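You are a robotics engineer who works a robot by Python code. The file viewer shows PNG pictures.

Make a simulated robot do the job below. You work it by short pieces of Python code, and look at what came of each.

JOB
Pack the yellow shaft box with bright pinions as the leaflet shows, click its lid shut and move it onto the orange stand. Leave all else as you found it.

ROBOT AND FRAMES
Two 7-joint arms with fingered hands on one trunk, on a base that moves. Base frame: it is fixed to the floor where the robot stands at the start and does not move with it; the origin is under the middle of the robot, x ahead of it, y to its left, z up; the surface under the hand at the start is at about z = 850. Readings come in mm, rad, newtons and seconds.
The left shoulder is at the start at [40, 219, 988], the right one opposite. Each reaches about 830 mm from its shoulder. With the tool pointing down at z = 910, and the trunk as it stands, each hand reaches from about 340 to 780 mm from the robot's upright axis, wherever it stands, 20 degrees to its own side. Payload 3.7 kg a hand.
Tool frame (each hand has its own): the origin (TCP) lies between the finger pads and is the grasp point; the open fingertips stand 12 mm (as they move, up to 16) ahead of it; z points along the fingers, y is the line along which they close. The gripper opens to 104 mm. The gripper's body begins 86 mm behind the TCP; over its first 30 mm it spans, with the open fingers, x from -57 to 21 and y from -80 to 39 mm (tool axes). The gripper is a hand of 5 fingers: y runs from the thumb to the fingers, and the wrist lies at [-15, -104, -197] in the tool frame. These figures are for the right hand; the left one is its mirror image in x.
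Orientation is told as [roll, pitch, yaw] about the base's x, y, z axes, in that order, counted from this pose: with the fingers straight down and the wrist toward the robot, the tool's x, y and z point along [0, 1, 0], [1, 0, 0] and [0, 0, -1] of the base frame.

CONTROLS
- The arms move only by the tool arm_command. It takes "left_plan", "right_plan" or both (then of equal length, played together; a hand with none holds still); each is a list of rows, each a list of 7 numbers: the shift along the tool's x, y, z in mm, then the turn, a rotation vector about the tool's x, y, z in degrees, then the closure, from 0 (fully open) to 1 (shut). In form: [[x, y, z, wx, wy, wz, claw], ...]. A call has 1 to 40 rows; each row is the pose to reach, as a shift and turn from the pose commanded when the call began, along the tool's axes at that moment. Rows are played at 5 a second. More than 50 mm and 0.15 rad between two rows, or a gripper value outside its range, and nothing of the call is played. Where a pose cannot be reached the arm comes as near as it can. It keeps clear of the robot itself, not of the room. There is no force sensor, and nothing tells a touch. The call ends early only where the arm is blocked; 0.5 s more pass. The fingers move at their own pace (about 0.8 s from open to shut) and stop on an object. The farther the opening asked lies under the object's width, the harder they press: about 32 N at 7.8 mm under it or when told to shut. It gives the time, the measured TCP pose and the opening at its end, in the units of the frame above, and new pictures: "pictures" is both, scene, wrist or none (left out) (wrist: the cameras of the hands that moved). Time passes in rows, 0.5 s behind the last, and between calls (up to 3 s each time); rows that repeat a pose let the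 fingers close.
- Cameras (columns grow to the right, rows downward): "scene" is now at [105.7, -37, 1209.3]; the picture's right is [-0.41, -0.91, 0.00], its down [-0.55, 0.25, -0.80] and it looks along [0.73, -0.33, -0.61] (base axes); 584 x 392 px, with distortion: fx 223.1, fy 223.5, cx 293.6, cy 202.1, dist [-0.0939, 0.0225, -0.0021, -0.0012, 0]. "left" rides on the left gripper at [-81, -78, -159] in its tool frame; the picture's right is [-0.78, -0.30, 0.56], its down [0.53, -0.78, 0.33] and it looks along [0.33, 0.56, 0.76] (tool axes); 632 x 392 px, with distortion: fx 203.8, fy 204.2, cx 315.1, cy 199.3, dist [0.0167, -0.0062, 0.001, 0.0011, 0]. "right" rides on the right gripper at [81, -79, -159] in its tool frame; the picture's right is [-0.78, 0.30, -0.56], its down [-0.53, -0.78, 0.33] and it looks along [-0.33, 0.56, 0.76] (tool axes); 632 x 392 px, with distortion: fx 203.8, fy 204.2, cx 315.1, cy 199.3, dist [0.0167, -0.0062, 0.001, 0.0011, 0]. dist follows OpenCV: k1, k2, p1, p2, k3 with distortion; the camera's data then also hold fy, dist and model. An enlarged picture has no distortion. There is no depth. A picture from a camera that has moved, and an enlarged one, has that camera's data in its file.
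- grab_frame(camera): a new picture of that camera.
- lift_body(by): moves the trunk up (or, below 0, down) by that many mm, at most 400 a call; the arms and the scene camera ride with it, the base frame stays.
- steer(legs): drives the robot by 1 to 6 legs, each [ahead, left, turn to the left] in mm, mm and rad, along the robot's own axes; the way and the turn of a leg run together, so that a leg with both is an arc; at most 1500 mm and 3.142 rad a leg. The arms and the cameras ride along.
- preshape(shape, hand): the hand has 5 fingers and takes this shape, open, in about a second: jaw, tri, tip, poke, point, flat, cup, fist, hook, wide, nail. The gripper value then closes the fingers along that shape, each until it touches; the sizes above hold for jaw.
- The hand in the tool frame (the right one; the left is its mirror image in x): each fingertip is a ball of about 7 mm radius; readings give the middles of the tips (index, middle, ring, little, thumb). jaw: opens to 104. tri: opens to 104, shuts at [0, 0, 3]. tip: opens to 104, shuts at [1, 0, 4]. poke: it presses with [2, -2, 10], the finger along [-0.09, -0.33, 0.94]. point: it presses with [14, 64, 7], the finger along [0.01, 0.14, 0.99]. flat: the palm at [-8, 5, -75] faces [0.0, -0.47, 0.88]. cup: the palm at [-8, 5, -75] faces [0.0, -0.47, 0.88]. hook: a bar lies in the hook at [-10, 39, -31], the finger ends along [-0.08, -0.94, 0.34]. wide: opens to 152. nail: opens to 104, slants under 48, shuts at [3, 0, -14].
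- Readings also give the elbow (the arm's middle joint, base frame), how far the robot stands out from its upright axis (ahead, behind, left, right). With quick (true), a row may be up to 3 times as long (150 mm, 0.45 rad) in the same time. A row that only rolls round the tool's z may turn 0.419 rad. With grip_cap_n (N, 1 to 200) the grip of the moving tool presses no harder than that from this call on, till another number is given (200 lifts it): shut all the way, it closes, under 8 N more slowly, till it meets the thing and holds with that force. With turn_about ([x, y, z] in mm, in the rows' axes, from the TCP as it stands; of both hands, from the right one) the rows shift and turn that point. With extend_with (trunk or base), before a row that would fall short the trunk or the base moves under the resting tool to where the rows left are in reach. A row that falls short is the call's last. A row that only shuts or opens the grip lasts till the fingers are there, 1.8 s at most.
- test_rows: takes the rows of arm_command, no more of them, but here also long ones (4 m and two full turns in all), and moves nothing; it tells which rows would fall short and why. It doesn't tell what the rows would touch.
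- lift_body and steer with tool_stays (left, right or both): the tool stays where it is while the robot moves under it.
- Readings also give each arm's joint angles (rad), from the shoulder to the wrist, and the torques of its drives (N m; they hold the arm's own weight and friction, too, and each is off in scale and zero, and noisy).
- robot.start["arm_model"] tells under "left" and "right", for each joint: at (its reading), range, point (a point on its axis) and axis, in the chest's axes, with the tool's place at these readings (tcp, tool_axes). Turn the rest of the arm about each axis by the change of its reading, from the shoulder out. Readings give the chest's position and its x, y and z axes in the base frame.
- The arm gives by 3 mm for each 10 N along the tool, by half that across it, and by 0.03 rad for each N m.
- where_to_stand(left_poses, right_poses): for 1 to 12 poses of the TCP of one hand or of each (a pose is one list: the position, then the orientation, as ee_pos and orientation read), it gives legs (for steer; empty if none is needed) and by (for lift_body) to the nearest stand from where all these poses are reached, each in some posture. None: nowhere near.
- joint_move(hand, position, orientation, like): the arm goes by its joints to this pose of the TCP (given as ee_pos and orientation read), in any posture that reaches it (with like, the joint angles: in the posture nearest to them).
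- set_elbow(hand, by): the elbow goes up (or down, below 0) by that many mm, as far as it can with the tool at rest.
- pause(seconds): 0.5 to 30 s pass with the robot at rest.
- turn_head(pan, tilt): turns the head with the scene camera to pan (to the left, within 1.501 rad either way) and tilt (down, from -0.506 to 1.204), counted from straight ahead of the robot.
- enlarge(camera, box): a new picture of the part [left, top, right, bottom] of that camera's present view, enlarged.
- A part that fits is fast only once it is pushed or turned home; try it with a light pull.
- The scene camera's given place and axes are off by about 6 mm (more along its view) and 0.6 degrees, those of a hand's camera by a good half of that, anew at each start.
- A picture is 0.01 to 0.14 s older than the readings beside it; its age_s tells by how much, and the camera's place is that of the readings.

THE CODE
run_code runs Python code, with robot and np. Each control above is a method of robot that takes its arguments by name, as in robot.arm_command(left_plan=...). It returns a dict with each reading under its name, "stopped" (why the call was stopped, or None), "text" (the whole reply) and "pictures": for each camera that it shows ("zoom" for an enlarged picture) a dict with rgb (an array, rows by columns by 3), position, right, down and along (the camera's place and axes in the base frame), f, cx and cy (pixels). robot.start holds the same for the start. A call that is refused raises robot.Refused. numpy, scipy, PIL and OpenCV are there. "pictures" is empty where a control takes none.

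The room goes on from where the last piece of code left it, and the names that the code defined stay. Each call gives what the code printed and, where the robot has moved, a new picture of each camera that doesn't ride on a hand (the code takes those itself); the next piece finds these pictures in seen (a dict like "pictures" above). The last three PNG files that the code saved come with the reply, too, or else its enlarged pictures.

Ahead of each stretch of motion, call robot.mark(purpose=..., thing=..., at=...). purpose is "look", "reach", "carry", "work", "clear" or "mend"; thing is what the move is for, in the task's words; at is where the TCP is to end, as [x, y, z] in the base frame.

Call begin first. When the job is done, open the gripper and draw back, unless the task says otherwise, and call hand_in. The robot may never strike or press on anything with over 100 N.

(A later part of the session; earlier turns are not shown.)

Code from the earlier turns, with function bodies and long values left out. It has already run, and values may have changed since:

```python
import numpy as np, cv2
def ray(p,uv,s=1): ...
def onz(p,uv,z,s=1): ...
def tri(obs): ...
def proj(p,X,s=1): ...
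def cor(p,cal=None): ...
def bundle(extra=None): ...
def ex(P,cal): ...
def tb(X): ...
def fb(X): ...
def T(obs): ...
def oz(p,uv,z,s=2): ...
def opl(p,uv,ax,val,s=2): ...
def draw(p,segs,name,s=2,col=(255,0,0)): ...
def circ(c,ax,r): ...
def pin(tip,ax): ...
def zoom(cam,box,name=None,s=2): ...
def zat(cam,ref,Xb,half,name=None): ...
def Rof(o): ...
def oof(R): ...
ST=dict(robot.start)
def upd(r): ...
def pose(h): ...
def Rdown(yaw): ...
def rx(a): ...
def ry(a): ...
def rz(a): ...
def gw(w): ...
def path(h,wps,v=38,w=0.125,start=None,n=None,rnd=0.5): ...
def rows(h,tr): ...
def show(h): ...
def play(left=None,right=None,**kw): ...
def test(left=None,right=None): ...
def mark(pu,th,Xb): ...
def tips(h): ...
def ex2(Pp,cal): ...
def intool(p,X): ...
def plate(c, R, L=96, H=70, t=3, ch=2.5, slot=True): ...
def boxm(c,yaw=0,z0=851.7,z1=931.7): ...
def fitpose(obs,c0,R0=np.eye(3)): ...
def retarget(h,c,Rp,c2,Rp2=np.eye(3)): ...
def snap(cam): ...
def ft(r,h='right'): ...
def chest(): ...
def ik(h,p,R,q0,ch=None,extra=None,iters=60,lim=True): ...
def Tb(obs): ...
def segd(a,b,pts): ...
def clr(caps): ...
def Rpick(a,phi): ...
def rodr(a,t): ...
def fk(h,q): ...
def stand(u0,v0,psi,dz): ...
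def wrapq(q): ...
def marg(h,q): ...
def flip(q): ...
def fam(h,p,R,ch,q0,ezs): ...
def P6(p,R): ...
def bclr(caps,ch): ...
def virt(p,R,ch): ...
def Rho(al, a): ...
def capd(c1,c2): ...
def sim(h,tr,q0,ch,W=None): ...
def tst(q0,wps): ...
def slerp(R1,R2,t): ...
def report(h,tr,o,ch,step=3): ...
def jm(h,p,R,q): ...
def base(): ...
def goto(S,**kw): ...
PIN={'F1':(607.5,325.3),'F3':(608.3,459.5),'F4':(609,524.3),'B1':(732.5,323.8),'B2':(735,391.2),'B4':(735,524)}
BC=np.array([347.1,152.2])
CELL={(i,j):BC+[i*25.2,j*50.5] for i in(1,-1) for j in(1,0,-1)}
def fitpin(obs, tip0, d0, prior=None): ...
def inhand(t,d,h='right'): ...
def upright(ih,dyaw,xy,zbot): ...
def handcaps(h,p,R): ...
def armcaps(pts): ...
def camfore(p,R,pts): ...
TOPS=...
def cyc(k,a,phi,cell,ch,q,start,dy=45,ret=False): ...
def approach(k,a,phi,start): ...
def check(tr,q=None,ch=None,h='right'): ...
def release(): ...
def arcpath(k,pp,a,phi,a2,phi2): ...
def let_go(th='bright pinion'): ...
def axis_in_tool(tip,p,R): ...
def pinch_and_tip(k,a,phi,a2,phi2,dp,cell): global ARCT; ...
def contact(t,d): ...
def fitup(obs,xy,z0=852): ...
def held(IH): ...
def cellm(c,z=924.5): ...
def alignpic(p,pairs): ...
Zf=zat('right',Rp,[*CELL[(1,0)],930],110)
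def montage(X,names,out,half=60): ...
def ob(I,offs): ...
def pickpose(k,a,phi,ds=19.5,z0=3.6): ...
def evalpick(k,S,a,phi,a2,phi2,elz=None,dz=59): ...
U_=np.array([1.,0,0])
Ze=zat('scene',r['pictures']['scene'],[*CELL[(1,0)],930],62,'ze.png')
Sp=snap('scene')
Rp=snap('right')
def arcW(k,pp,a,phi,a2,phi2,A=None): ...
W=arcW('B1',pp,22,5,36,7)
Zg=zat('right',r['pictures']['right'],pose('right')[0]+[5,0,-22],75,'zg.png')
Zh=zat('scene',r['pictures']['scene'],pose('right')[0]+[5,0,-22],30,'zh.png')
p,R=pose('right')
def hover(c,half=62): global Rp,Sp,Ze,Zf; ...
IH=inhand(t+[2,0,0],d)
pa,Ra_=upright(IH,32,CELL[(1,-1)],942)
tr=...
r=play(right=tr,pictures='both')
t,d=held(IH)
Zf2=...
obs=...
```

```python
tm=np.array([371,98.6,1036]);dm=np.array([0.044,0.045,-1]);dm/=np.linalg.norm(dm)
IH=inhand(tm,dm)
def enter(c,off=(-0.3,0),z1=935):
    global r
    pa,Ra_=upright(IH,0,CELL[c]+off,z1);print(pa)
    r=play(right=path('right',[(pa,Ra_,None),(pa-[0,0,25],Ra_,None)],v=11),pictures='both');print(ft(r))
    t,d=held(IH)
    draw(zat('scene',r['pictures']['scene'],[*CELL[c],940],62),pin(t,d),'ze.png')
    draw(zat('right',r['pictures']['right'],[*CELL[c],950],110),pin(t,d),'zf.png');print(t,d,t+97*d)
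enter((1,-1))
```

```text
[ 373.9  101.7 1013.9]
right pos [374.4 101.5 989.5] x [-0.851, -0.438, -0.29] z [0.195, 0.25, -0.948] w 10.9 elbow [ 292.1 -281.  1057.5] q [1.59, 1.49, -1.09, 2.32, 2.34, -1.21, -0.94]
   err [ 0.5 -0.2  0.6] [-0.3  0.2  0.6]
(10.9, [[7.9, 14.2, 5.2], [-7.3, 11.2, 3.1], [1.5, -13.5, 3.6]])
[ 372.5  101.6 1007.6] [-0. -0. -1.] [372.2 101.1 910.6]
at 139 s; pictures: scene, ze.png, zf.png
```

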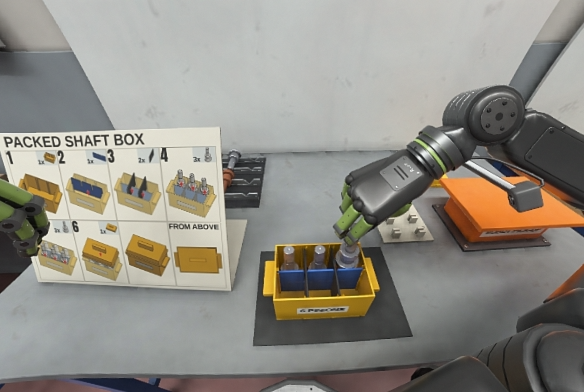

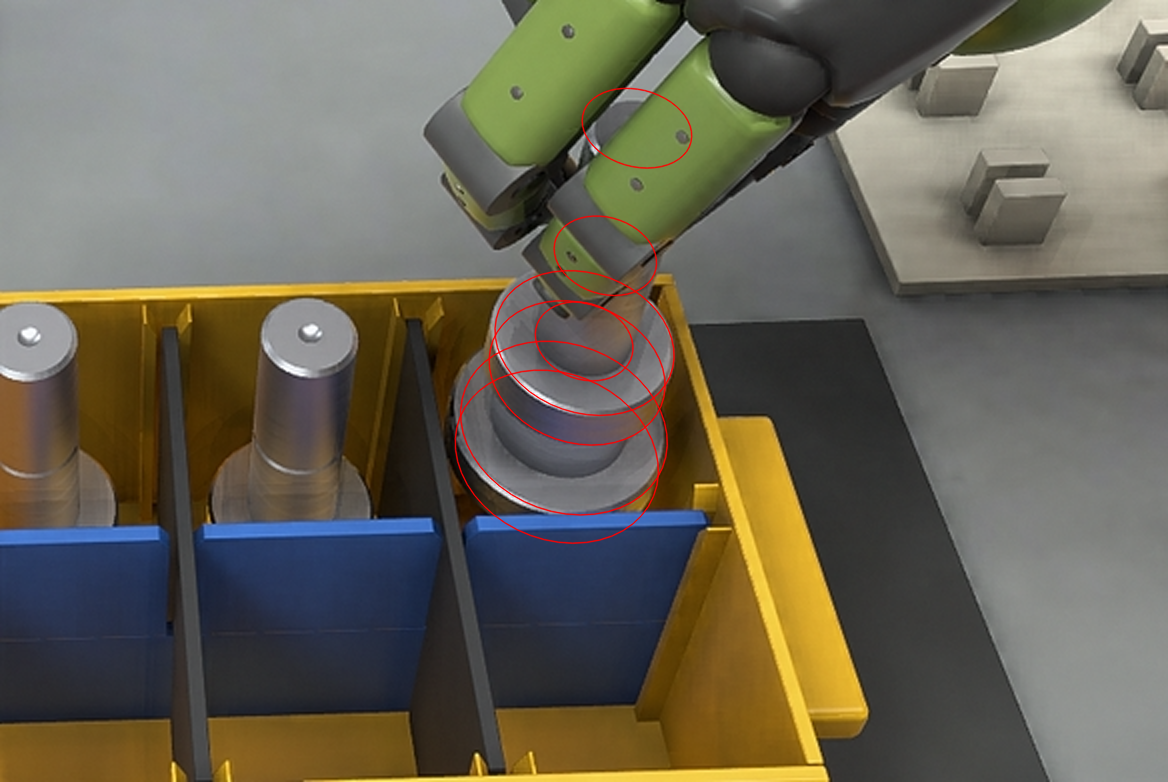

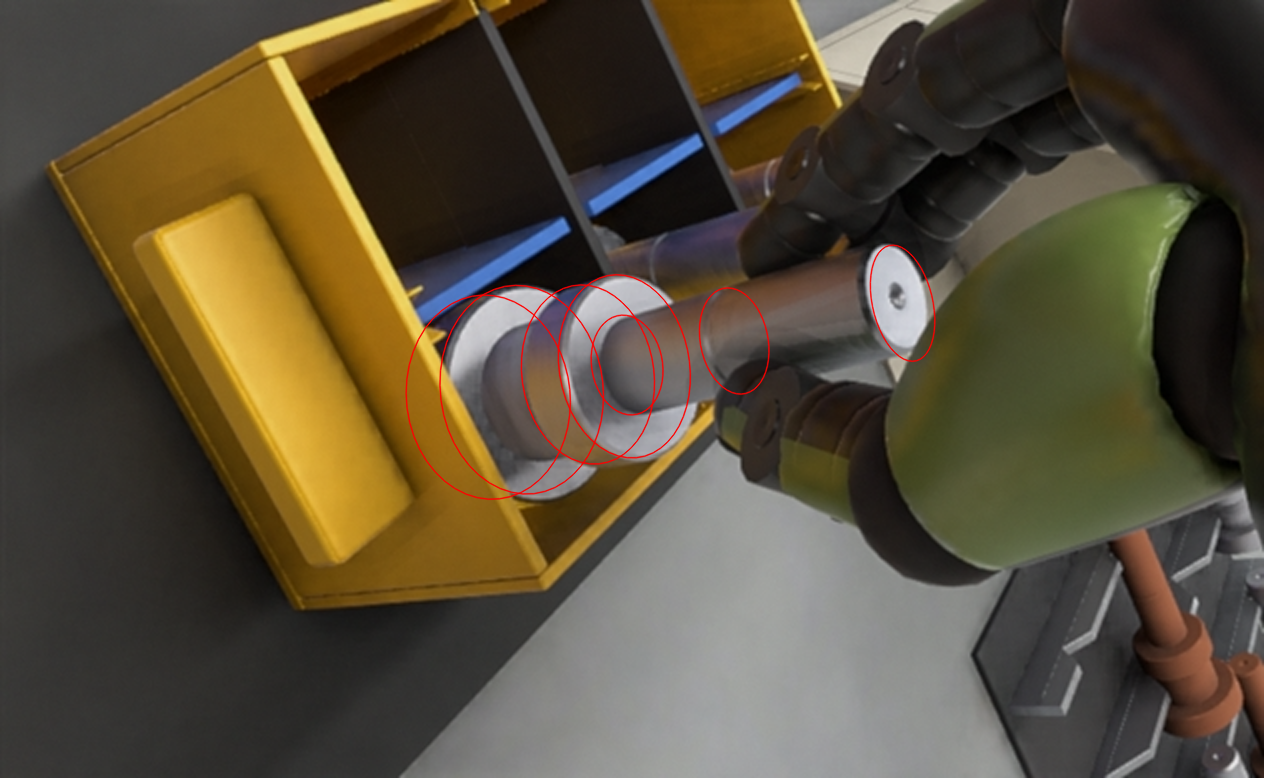

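```python
p,R=pose('right')
r=play(right=path('right',[([p[0],p[1]+0.3,934.0],R,None)],v=18),pictures='wrist');print(ft(r))
t,d=held(IH);draw(zat('right',r['pictures']['right'],[*CELL[(1,-1)],930],110),pin(t,d),'zf.png');print(t+97*d)
def ride(p,R,S0,S1):
    M=rz(S1[2]-S0[2]);return np.r_[S1[0],S1[1],0]+M@(np.array(p)-np.r_[S0[0],S0[1],0]),M@R
def sweep(p,R,q,S0,S1,h='right'):
    out=[]
    for f in np.linspace(0,1,7):
        S=np.array(S0)+(np.array(S1)-np.array(S0))*f;p1,R1=ride(p,R,S0,S);ch=stand(*S,chest()[0][2]-987)
        pts=ch[0]+fk(h,q)[2]@ch[1].T
        out.append((np.round(p1).tolist(),round(clr(armcaps(pts))),round(clr(handcaps(h,p1,R1))),round(min(segd(a_,b_,TOPS)-r_ for a_,b_,r_ in armcaps(pts)[:3]))))
    print(out)
SB2=(38,245,28)
pp,Rk=pickpose('B2',22,5,ds=20.5)
pre,Rpre=ride(pp-50*Rk[:,2],Rk,SB2,base());print(pre)
tr0=release();tr1=path('right',[([540,150,1000],slerp(tr0[-1][1],Rpre,0.6),gw(32)),(pre,Rpre,gw(30))],start=tr0[-1],v=38)
q=check(tr0+tr1);sweep(pre,Rpre,q,base(),SB2)
chS=stand(*SB2,59)
tr2=path('right',[(pp,Rk,None)],start=(pp-50*Rk[:,2],Rk,gw(30)),v=15)+path('right',arcW('B2',pp,22,5,32,7),start=(pp,Rk,1),v=10)
q2=check(tr2,q,chS)
```

```text
right pos [374.8 101.  934.8] x [-0.851, -0.436, -0.292] z [0.197, 0.251, -0.948] w 10.4 elbow [ 270.3 -287.9 1053.5] q [1.46, 1.56, -1.18, 2.39, 2.25, -1.08, -1.06]
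   err [ 0.4 -0.8  0.8] [ 0.1 -0.1 -0.1]
(10.4, [[8.2, 13.3, 4.2], [-8.2, 11.4, 3.7], [0.1, -12.3, 3.4]])
[372.7 100.7 855.9]
[758.4 226.1 928.1]
n 17 arm 145@16 hand 75@16 err 0.000 marg 0.13 q4min 1.03 elz 1047-1061 tops 53 cf 17 body 132
[([758.0, 226.0, 928.0], 144, 75, 88), ([757.0, 253.0, 928.0], 142, 77, 95), ([756.0, 280.0, 928.0], 141, 79, 87), ([753.0, 306.0, 928.0], 140, 81, 80), ([751.0, 333.0, 928.0], 140, 84, 70), ([748.0, 359.0, 928.0], 140, 88, 62), ([744.0, 386.0, 928.0], 130, 92, 55)]
n 19 arm 113@18 hand 40@18 err 0.000 marg 0.72 q4min 0.76 elz 1025-1071 tops 37 cf 28 body 394
at 140 s; pictures: scene, zf.png
```

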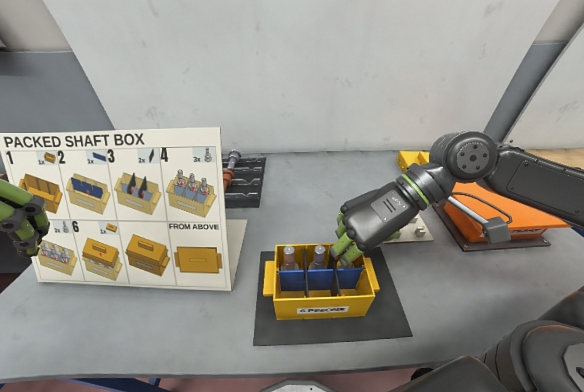

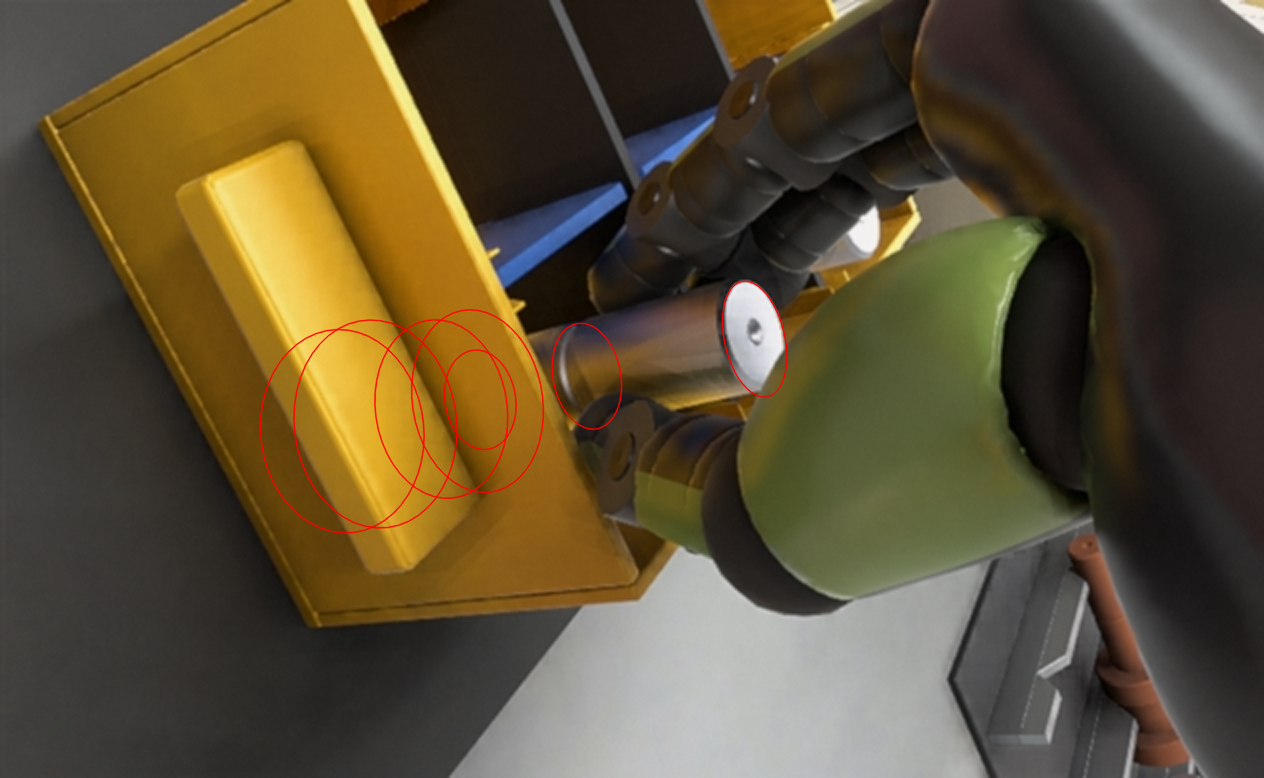

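```python
mark('clear','bright pinion',tr0[-1][0])
r=play(right=tr0)
mark('reach','bright pinion',pp)
r=play(right=path('right',[([540,150,1000],slerp(tr0[-1][1],Rpre,0.6),gw(32)),(pre,Rpre,gw(30))],v=38),pictures='scene')
Ze=zat('scene',r['pictures']['scene'],[*CELL[(1,0)],930],62,'ze.png')
r=goto(SB2);show('right')
Sp=r['pictures']['scene'];Rp=snap('right')
tB=np.array([*PIN['B2'],878.4])
Zg=zat('right',Rp,tB+[30,0,10],75);draw(Zg,pin(tB,U_)+[[x] for x in tips('right')[[0,1,4]]],'zg.png')
Zh=zat('scene',Sp,tB+[15,0,10],30);draw(Zh,pin(tB,U_)+[[x] for x in tips('right')[[0,1,4]]],'zh.png')
```

```text
right pos [374.  100.4 968.1] x [-0.85, -0.439, -0.29] z [0.196, 0.249, -0.949] w 22.7 elbow [ 278.6 -286.  1056. ] q [1.52, 1.52, -1.1, 2.35, 2.31, -1.16, -0.98]
   err [-0.8 -0.6 -2.5] [-0.2  0.   0.1]
right pos [759.4 225.3 929.2] x [-0.911, 0.179, -0.372] z [0.382, 0.02, -0.924] w 30.6 elbow [ 457.6  -65.9 1044.1] q [1.54, 0.61, -1.28, 1.05, 1.61, -1.0, -0.81]
   err [ 1.  -0.8  1.1] [-0.   0.1 -0.2]
leg [18.8 45.5] 0.155 -> [ 39.4 252.1  27.9] None 146.9
right pos [746.7 387.  928.1] x [-0.927, 0.036, -0.372] z [0.374, 0.079, -0.924] w 30.6 elbow [ 491.5   51.9 1046.2] q [1.54, 0.61, -1.28, 1.05, 1.61, -1.0, -0.81]
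at 147 s; pictures: scene, ze.png, zg.png, zh.png
```

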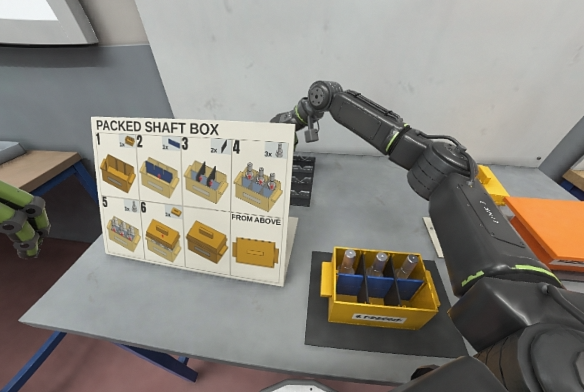

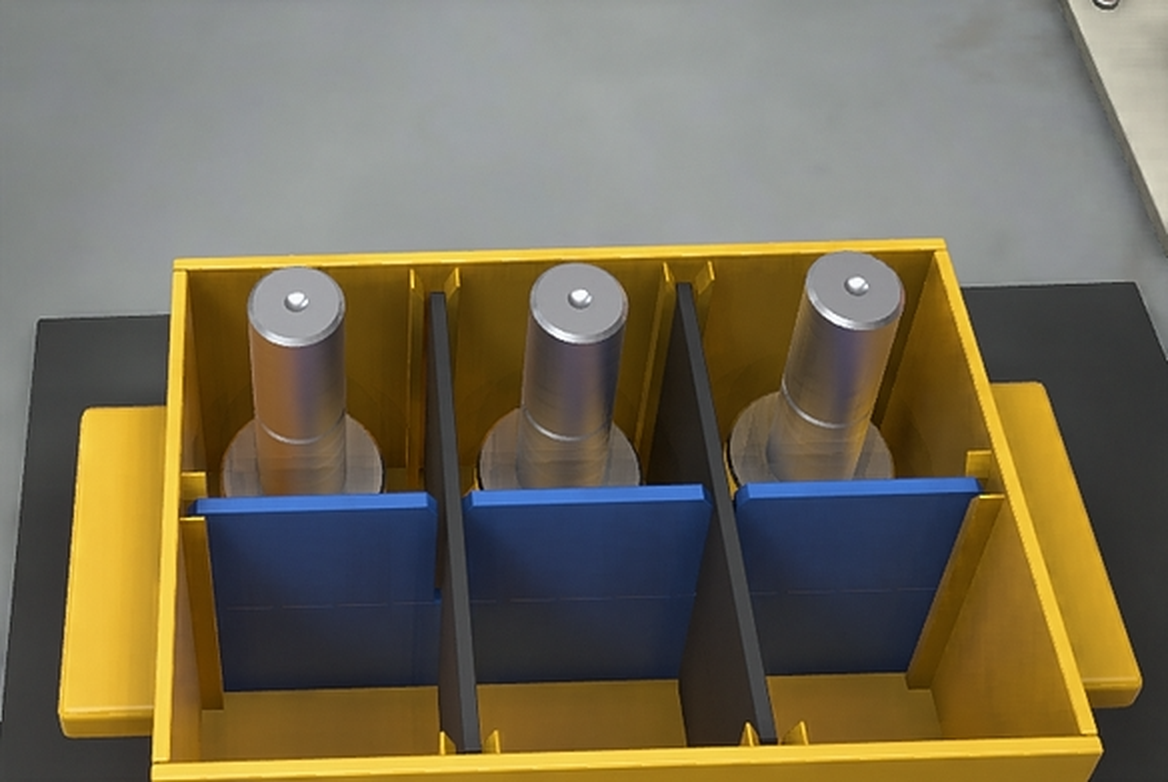

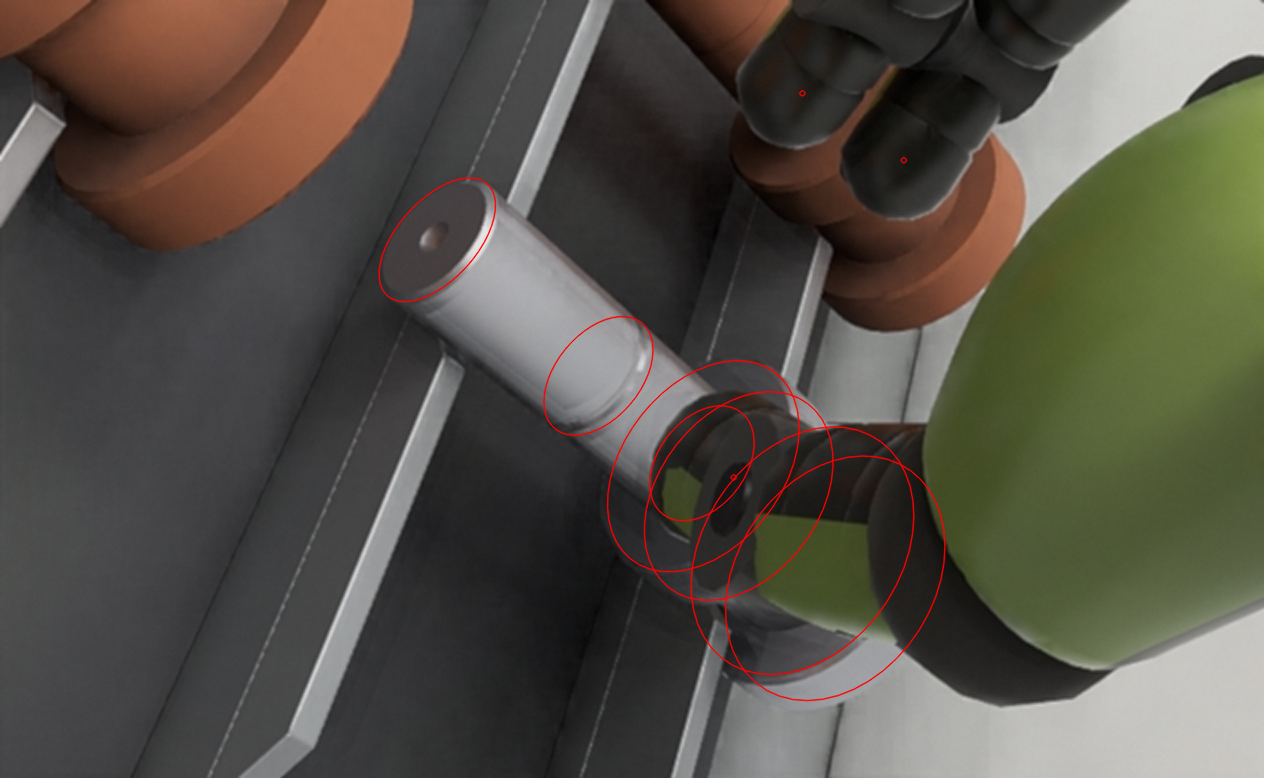

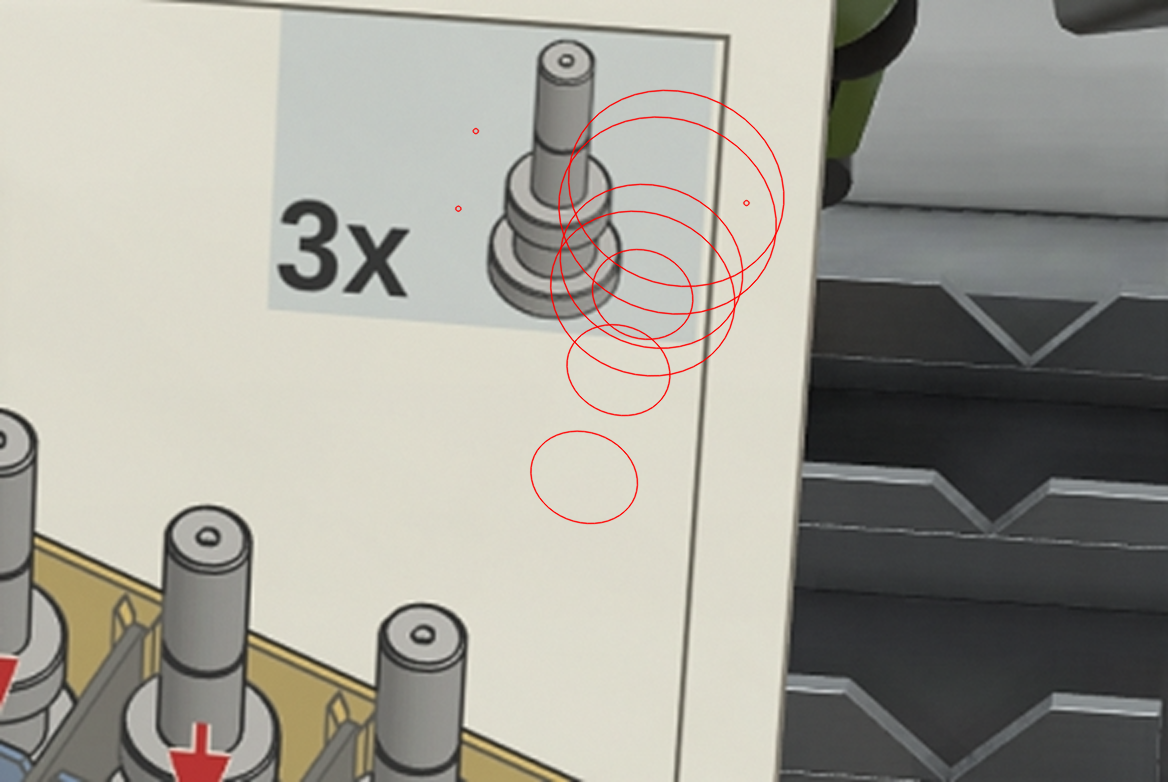

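```python
print(oz(Zg,(433,236),878.4))
PIN['B2']=tuple(oz(Zg,(433,236),878.4)[:2]);tB=np.array([*PIN['B2'],878.4])
pp,Rk=pickpose('B2',22,5,ds=20.5);pp[1]-=1.5
tr=path('right',[(pp-14*Rk[:,2],Rk,gw(28)),(pp,Rk,gw(27))],v=16);check(tr)
r=play(right=tr,pictures='wrist');Rp=r['pictures']['right']
Zg=zat('right',Rp,tB+[30,0,10],75);draw(Zg,pin(tB,U_)+[[x] for x in tips('right')[[0,1,4]]],'zg.png')
contact(tB,U_);print(tips('right')[[0,1,4]])
```

```text
[733.9 390.2 878.4]
n 5 arm 123@4 hand 73@4 err 0.000 marg 0.91 q4min 0.94 elz 1024-1042 tops 38 cf 31 body 394
right pos [763.  388.8 882.5] x [-0.928, 0.036, -0.37] z [0.372, 0.079, -0.925] w 25.6 elbow [ 491.3   65.5 1025.5] q [1.46, 0.57, -1.25, 0.95, 1.62, -0.95, -0.92]
   err [0.2 0.4 0.6] [-0.   0.2 -0.2]
index s 21.8 dist 19.2 side 2.6 | middle s 39.7 dist 20.7 side -4.1 | thumb s 30.7 dist 23.1 side -1.6 | 
[[755.7 409.3 877.4]
 [773.6 410.1 884.3]
 [764.7 367.1 877.9]]
at 148 s; pictures: scene, zg.png
```

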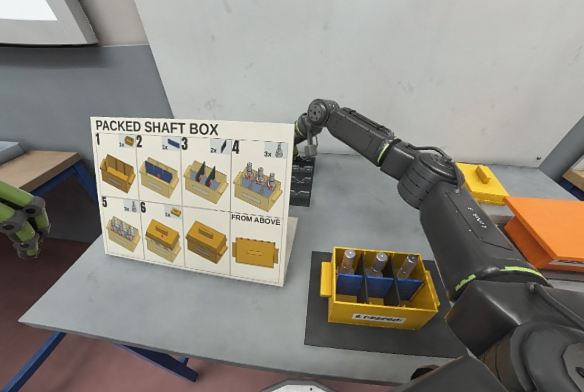

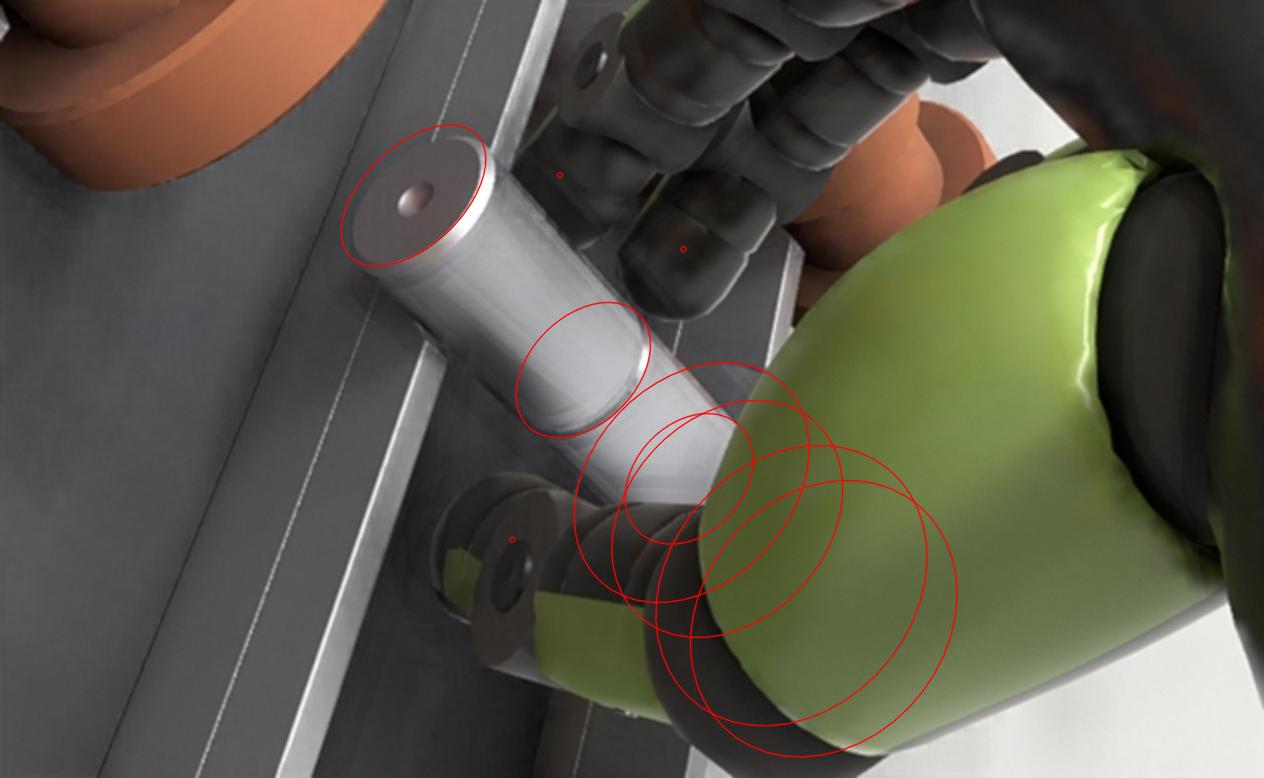

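```python
def pinch1(k,dp,a,phi,a2,phi2,cell):
    global W,r,Zg
    p,R=pose('right');pp=p+np.array(dp,float)
    r=play(right=[(pp,R,gw(24)),(pp,R,1.0)],grip_cap_n=10,pictures='wrist');print(ft(r))
    Zg=zat('right',r['pictures']['right'],tB+[30,0,10],75);draw(Zg,pin(tB,U_)+[[x] for x in tips('right')[[0,1,4]]],'zg0.png')
    f=np.array(r['right_fingertips']);gap=(f[0,1]+f[1,1])/2-f[4,1]-14
    if not 10<gap<18: print('odd gap',gap);return
    mark('carry','bright pinion',[*CELL[cell],934])
    W=arcW(k,pose('right')[0],a,phi,a2,phi2)
    r=play(right=path('right',W[:2],v=8),pictures='wrist');print(ft(r))
    Zg=zat('right',r['pictures']['right'],pose('right')[0]+[5,0,-5],75,'zg.png')
pinch1('B2',[-0.3,0,-1.0],22,5,32,7,(-1,1))
```

```text
right pos [762.7 388.9 880.5] x [-0.927, 0.037, -0.372] z [0.374, 0.079, -0.924] w 12.9 elbow [ 493.4   65.  1026.6] q [1.46, 0.57, -1.25, 0.96, 1.62, -0.94, -0.91]
   err [-0.   0.1 -1. ] [-0.  -0.1 -0.1]
(12.9, [[9.3, 12.1, 4.6], [-7.4, 13.8, 3.6], [0.3, -14.2, 2.0]])
right pos [774.  388.7 909.5] x [-0.914, 0.039, -0.404] z [0.406, 0.102, -0.908] w 11.9 elbow [ 497.2   64.7 1030.1] q [1.49, 0.56, -1.22, 0.91, 1.62, -0.96, -0.96]
   err [-0.7 -0.2  0. ] [-0.1 -0.   0.3]
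(11.9, [[9.0, 10.1, 3.8], [-9.6, 12.6, 3.2], [0.3, -13.9, 3.1]])
at 152 s; pictures: scene, zg0.png, zg.png
```

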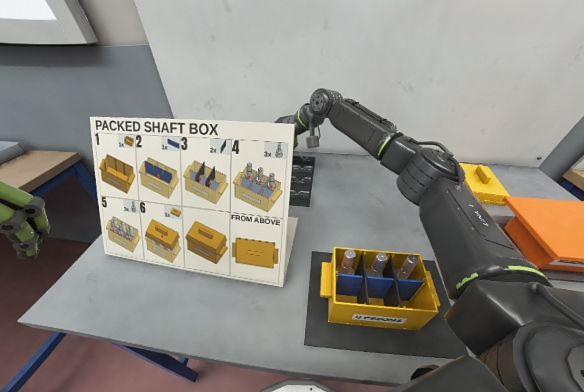

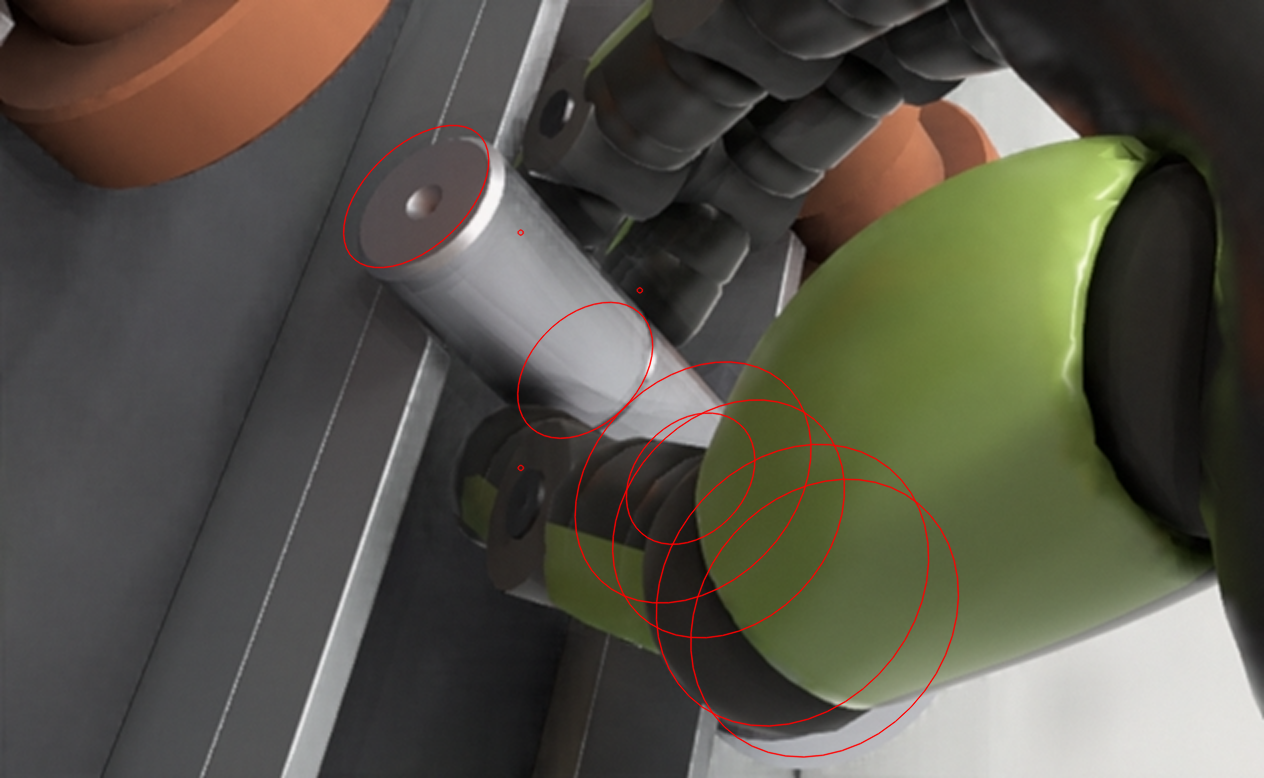

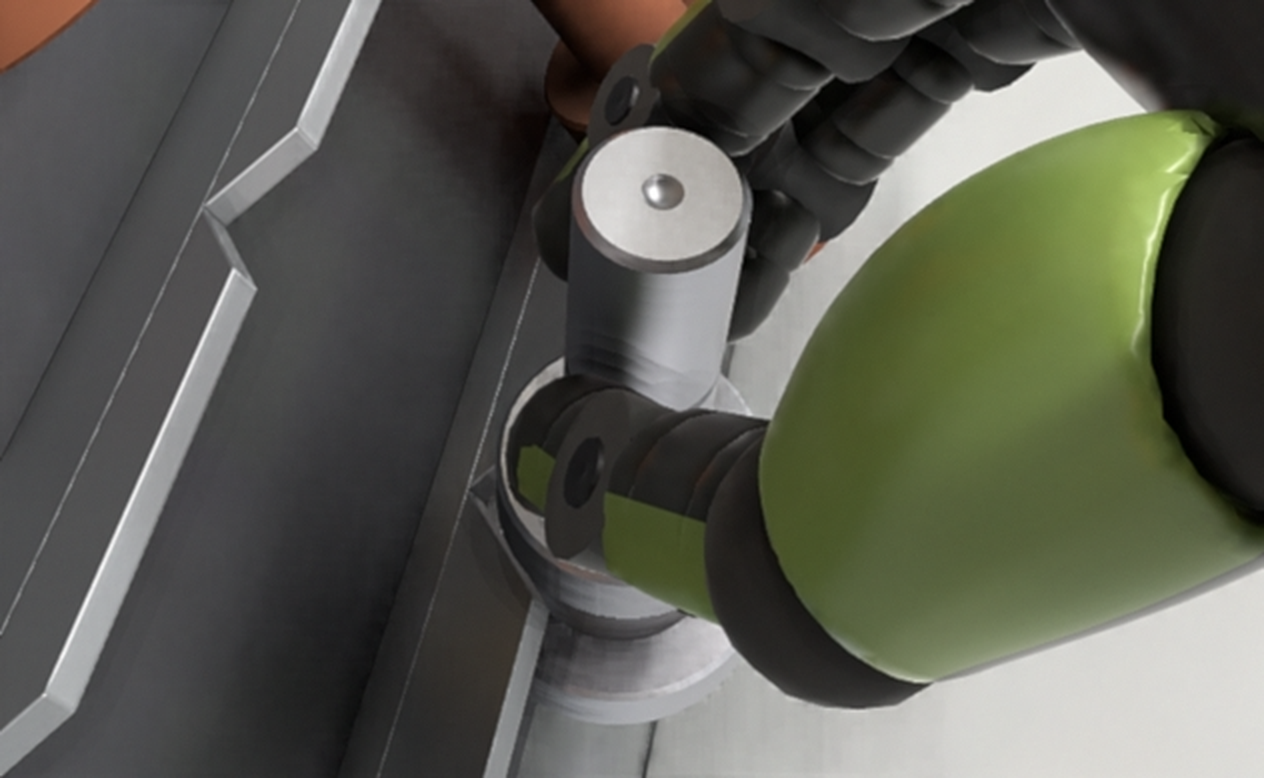

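```python
tr=path('right',W[2:],v=10);check(tr)
r=play(right=tr,pictures='wrist');print(ft(r))
Zg=zat('right',r['pictures']['right'],pose('right')[0]+[5,0,-22],75,'zg.png')
```

```text
n 11 arm 113@10 hand 40@10 err 0.000 marg 0.76 q4min 0.80 elz 1033-1066 tops 42 cf 28 body 416
right pos [805.5 386.6 985.6] x [-0.848, 0.069, -0.526] z [0.53, 0.098, -0.842] w 10.9 elbow [ 490.4   80.5 1070.4] q [1.61, 0.52, -1.22, 0.82, 1.58, -0.96, -1.01]
   err [ 0.8 -2.3  1.1] [-0.1  0.  -0.3]
(10.9, [[9.0, 10.1, 3.8], [-7.7, 13.4, 3.0], [-0.1, -12.9, 2.6]])
at 155 s; pictures: scene, zg.png
```

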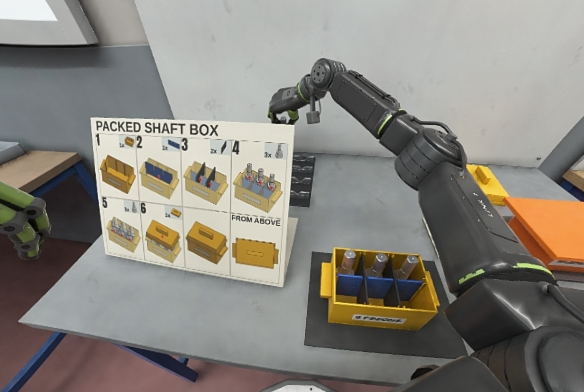

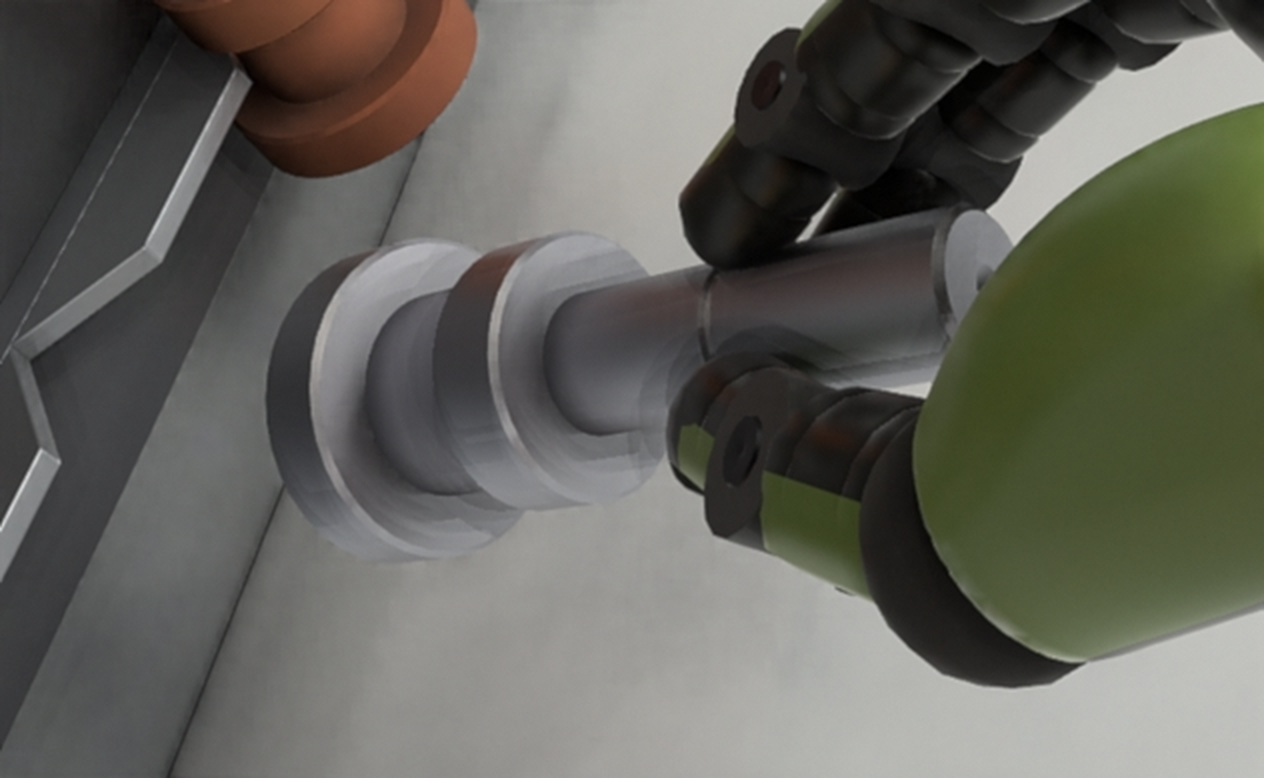

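```python
def fitheld(obs,d0):
    t,d=fitpin(obs,pose('right')[0]+[0,0,20],d0);cam=tb(cor(obs[0][0])['position']);F=tips('right')[[0,1,4]]
    def e(k):
        tt=cam+(t-cam)*k;v=F-tt;w=v-np.outer(v@d,d);n=np.linalg.norm(w,axis=1);return ((n-n.mean())**2).sum()
    ks=np.linspace(0.94,1.06,61);k=ks[np.argmin([e(x) for x in ks])];t=cam+(t-cam)*k;print('scale',k,t);contact(t,d);return t,d
obs=[(Zg,(0,0),np.array([(987,280)])),
(Zg,(59.5,16.7),np.array([(487,350),(510,268),(570,231),(515,450),(590,505),(635,262),(650,475)])),
(Zg,(87,20.7),np.array([(309,390),(337,292),(415,240),(340,497),(430,557),(500,535)]))]
t,d=fitheld(obs,[0.25,0,-1]);IH=inhand(t,d);print(IH[:2])
q0=np.array(ST['right_joint angles']);p,R=pose('right')
def planins(c,S,dy,verbose=True):
    p1,R1=ride(p,R,base(),S);pa,Ra_=upright(IH,dy,CELL[c],942)
    tr=path('right',[([560,150,1035],slerp(R1,Ra_,0.55),None),(pa+[0,0,22]+[45,-10,0],slerp(R1,Ra_,0.95),None),(pa+[0,0,14],Ra_,None),(pa,Ra_,None)],start=(p1,R1,1.0),v=34)
    print(c,S,dy,np.round(p1),end=' ');q=check(tr+path('right',[(pa-[0,0,87],Ra_,None)],start=tr[-1]),q0,stand(*S,59));print('   ',np.round(q,2).tolist());return tr
for S in [(15,170,15),(0,190,16),(-10,220,18),(-20,245,20)]:
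    for dy in (20,30,40): planins((-1,1),S,dy)
```

```text
tip [ 800.5  387.4 1010.1] dir [0.271, 0.005, -0.963] bottom [826.8 387.9 916.7] rms 1.9
scale 1.002 [ 800.8  387.6 1010. ]
index s 29.7 dist 13.5 side 9.6 | middle s 24.0 dist 13.6 side -6.1 | thumb s 28.6 dist 13.8 side 1.3 | 
(array([ -8.8,   3.9, -22.9]), array([ 0.3, -0.1,  1. ]))
(-1, 1) (15, 170, 15) 20 [792. 130. 986.] n 21 arm 163@0 hand 64@0 err 0.000 marg 0.05 q4min 0.89 elz 1046-1095 tops 64 cf 28 body 49
    [1.54, 0.93, -1.25, 2.46, 1.58, -1.0, -0.11]
(-1, 1) (15, 170, 15) 30 [792. 130. 986.] n 21 arm 162@0 hand 64@0 err 0.000 marg 0.13 q4min 0.89 elz 1036-1084 tops 55 cf 24 body 78
    [1.49, 0.92, -1.21, 2.38, 1.76, -1.01, -0.4]
(-1, 1) (15, 170, 15) 40 [792. 130. 986.] n 21 arm 161@0 hand 64@0 err 0.000 marg 0.21 q4min 0.88 elz 1026-1075 tops 46 cf 16 body 107
    [1.44, 0.89, -1.17, 2.3, 1.91, -1.07, -0.66]
(-1, 1) (0, 190, 16) 20 [777. 163. 986.] n 20 arm 175@0 hand 79@0 err 0.000 marg 0.06 q4min 0.90 elz 1042-1086 tops 77 cf 27 body 70
    [1.51, 1.04, -1.22, 2.45, 1.66, -0.99, -0.23]
(-1, 1) (0, 190, 16) 30 [777. 163. 986.] n 20 arm 175@0 hand 79@0 err 0.000 marg 0.14 q4min 0.89 elz 1033-1077 tops 72 cf 19 body 100
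    [1.46, 1.03, -1.18, 2.37, 1.83, -1.02, -0.52]
(-1, 1) (0, 190, 16) 40 [777. 163. 986.] n 20 arm 174@0 hand 80@0 err 0.000 marg 0.22 q4min 0.89 elz 1025-1070 tops 62 cf 11 body 128
    [1.41, 0.99, -1.14, 2.29, 1.97, -1.09, -0.76]
(-1, 1) (-10, 220, 18) 20 [768. 220. 986.] n 20 arm 181@0 hand 89@0 err 0.000 marg 0.04 q4min 0.90 elz 1042-1077 tops 84 cf 21 body 96
    [1.48, 1.22, -1.18, 2.47, 1.78, -0.98, -0.38]
(-1, 1) (-10, 220, 18) 30 [768. 220. 986.] n 20 arm 180@0 hand 89@0 err 0.000 marg 0.12 q4min 0.89 elz 1035-1070 tops 83 cf 13 body 125
    [1.43, 1.2, -1.14, 2.39, 1.94, -1.03, -0.65]
(-1, 1) (-10, 220, 18) 40 [768. 220. 986.] n 20 arm 179@0 hand 89@0 err 0.000 marg 0.20 q4min 0.89 elz 1028-1065 tops 83 cf 3 body 140
    [1.39, 1.15, -1.11, 2.31, 2.07, -1.11, -0.88]
(-1, 1) (-20, 245, 20) 20 [757. 272. 986.] n 21 arm 167@0 hand 98@0 err 0.000 marg 0.04 q4min 0.89 elz 1045-1070 tops 86 cf 15 body 123
    [1.45, 1.39, -1.16, 2.48, 1.89, -0.98, -0.53]
(-1, 1) (-20, 245, 20) 30 [757. 272. 986.] n 21 arm 168@0 hand 98@0 err 0.000 marg 0.12 q4min 0.89 elz 1041-1066 tops 85 cf 6 body 142
    [1.41, 1.36, -1.12, 2.4, 2.04, -1.04, -0.78]
(-1, 1) (-20, 245, 20) 40 [757. 272. 986.] n 21 arm 169@0 hand 98@0 err 0.000 marg 0.20 q4min 0.88 elz 1035-1065 tops 85 cf -3 body 138
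    [1.37, 1.3, -1.09, 2.31, 2.15, -1.13, -0.99]
at 155 s; pictures: none, as the robot has not moved
```

```python
def boxpts(filled):
    P=[]
    for z in (932,927,922,917):
        for u in np.arange(-49,49.1,2): P+=[(u,75,z),(u,-75,z)]
        for v in np.arange(-75,75.1,2): P+=[(49,v,z),(-49,v,z)]
    for u in np.arange(-52,52.1,2): P+=[(u,78,932),(u,-78,932)]
    for v in np.arange(-78,78.1,2): P+=[(52,v,932),(-52,v,932)]
    for z in (924.5,919):
        for s in(-1.5,1.5):
            P+=[(s,v,z) for v in np.arange(-75,75.1,2)]
            for v in(-25.25,25.25): P+=[(u,v+s,z) for u in np.arange(-49,49.1,2)]
    P=[np.array(x)+[*BC,0] for x in P]
    for c in filled:
        for z in (951.5,945,938,930):
            P+=[np.r_[CELL[c]+9*np.array([np.cos(a),np.sin(a)]),z] for a in np.arange(0,6.28,0.4)]
    return np.array(P)
def fingercaps(p,R,o=3):
    C=[]
    for x in(9,-9): C+=[((x,11.5+o,4),(x,25+o,-9.5),7.5),((x,25+o,-9.5),(x,37+o,-32),9)]
    C+=[((0,-13.5-o,3),(0,-22-o,-14),8.5),((0,-22-o,-14),(2,-30-o,-45),11)]
    return [(p+R@np.array(a),p+R@np.array(b),r_) for a,b,r_ in C]
FILL=[(1,1),(1,0),(1,-1)]
def depthtab(cells,dys,fill):
    P=boxpts(fill)
    for c in cells:
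        out=[]
        for dy in dys:
            for zb in np.arange(854.5,885,1):
                pa,Ra_=upright(IH,dy,CELL[c],zb)
                if min(segd(a,b,P)-r_ for a,b,r_ in fingercaps(pa,Ra_))>0: break
            out.append((dy,zb-854.5))
        print(c,out)
depthtab([(-1,1),(-1,0),(-1,-1)],(0,10,20,30,40,50),FILL)
depthtab([(-1,1),(-1,-1)],(0,10,20,30,40,50),FILL+[(-1,0)])
depthtab([(-1,0)],(0,10,20,30,40,50),FILL+[(-1,1)])
```

```text
(-1, 1) [(0, np.float64(10.0)), (10, np.float64(8.0)), (20, np.float64(8.0)), (30, np.float64(10.0)), (40, np.float64(13.0)), (50, np.float64(14.0))]
(-1, 0) [(0, np.float64(8.0)), (10, np.float64(8.0)), (20, np.float64(8.0)), (30, np.float64(10.0)), (40, np.float64(13.0)), (50, np.float64(14.0))]
(-1, -1) [(0, np.float64(15.0)), (10, np.float64(15.0)), (20, np.float64(14.0)), (30, np.float64(13.0)), (40, np.float64(13.0)), (50, np.float64(14.0))]
(-1, 1) [(0, np.float64(10.0)), (10, np.float64(9.0)), (20, np.float64(12.0)), (30, np.float64(10.0)), (40, np.float64(13.0)), (50, np.float64(14.0))]
(-1, -1) [(0, np.float64(15.0)), (10, np.float64(15.0)), (20, np.float64(14.0)), (30, np.float64(13.0)), (40, np.float64(13.0)), (50, np.float64(14.0))]
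(-1, 0) [(0, np.float64(8.0)), (10, np.float64(8.0)), (20, np.float64(8.0)), (30, np.float64(10.0)), (40, np.float64(13.0)), (50, np.float64(14.0))]
at 155 s; pictures: none, as the robot has not moved
```

```python
SI=(-12,185,15)
planins((-1,1),SI,20);sweep(p,R,q0,base(),SI)
r=goto(SI);print(ft(r))
q0=np.array(ST['right_joint angles']);p,R=pose('right')
tr=planins((-1,1),base(),20)
r=play(right=tr,pictures='both');print(ft(r));hover((-1,1))
```

```text
(-1, 1) (-12, 185, 15) 20 [765. 145. 986.] n 20 arm 189@0 hand 91@0 err 0.000 marg 0.12 q4min 0.89 elz 1040-1084 tops 82 cf 26 body 80
    [1.5, 1.0, -1.22, 2.39, 1.67, -1.0, -0.27]
[([805.0, 387.0, 986.0], 116, 40, 59), ([801.0, 347.0, 986.0], 124, 43, 67), ([796.0, 306.0, 986.0], 134, 48, 77), ([790.0, 266.0, 986.0], 144, 54, 91), ([783.0, 225.0, 986.0], 156, 61, 103), ([774.0, 185.0, 986.0], 168, 69, 114), ([765.0, 145.0, 986.0], 181, 78, 103)]
leg [-72.6 -43.7] -0.226 -> [-16.6 179.2  15. ] None 156.4
(11.7, [[9.0, 10.1, 3.8], [-9.3, 14.0, 4.0], [-0.1, -12.9, 2.6]])
(-1, 1) (np.float64(-16.61216288369521), np.float64(179.15916399761855), np.float64(15.047661670188898)) 20 [763. 143. 986.] n 20 arm 191@0 hand 93@0 err 0.000 marg 0.14 q4min 0.86 elz 1039-1085 tops 84 cf 26 body 82
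    [1.5, 0.97, -1.23, 2.37, 1.66, -1.0, -0.27]
right pos [ 320.8  201.5 1013.9] x [-0.923, -0.266, -0.279] z [0.236, 0.181, -0.955] w 11.7 elbow [ 342.4 -198.5 1080.7] q [1.67, 0.91, -1.09, 2.28, 1.87, -1.15, -0.24]
   err [ 0.5  0.6 -0.4] [-0.2 -0.2 -0. ]
(11.7, [[9.0, 10.1, 3.8], [-9.1, 12.7, 4.0], [-0.1, -12.9, 2.6]])
[ 322.3  203.4 1038.6] [ 0. -0. -1.] [322.6 203.1 941.6] cell [321.9 202.7]
at 160 s; pictures: scene, ze.png, zf.png
```

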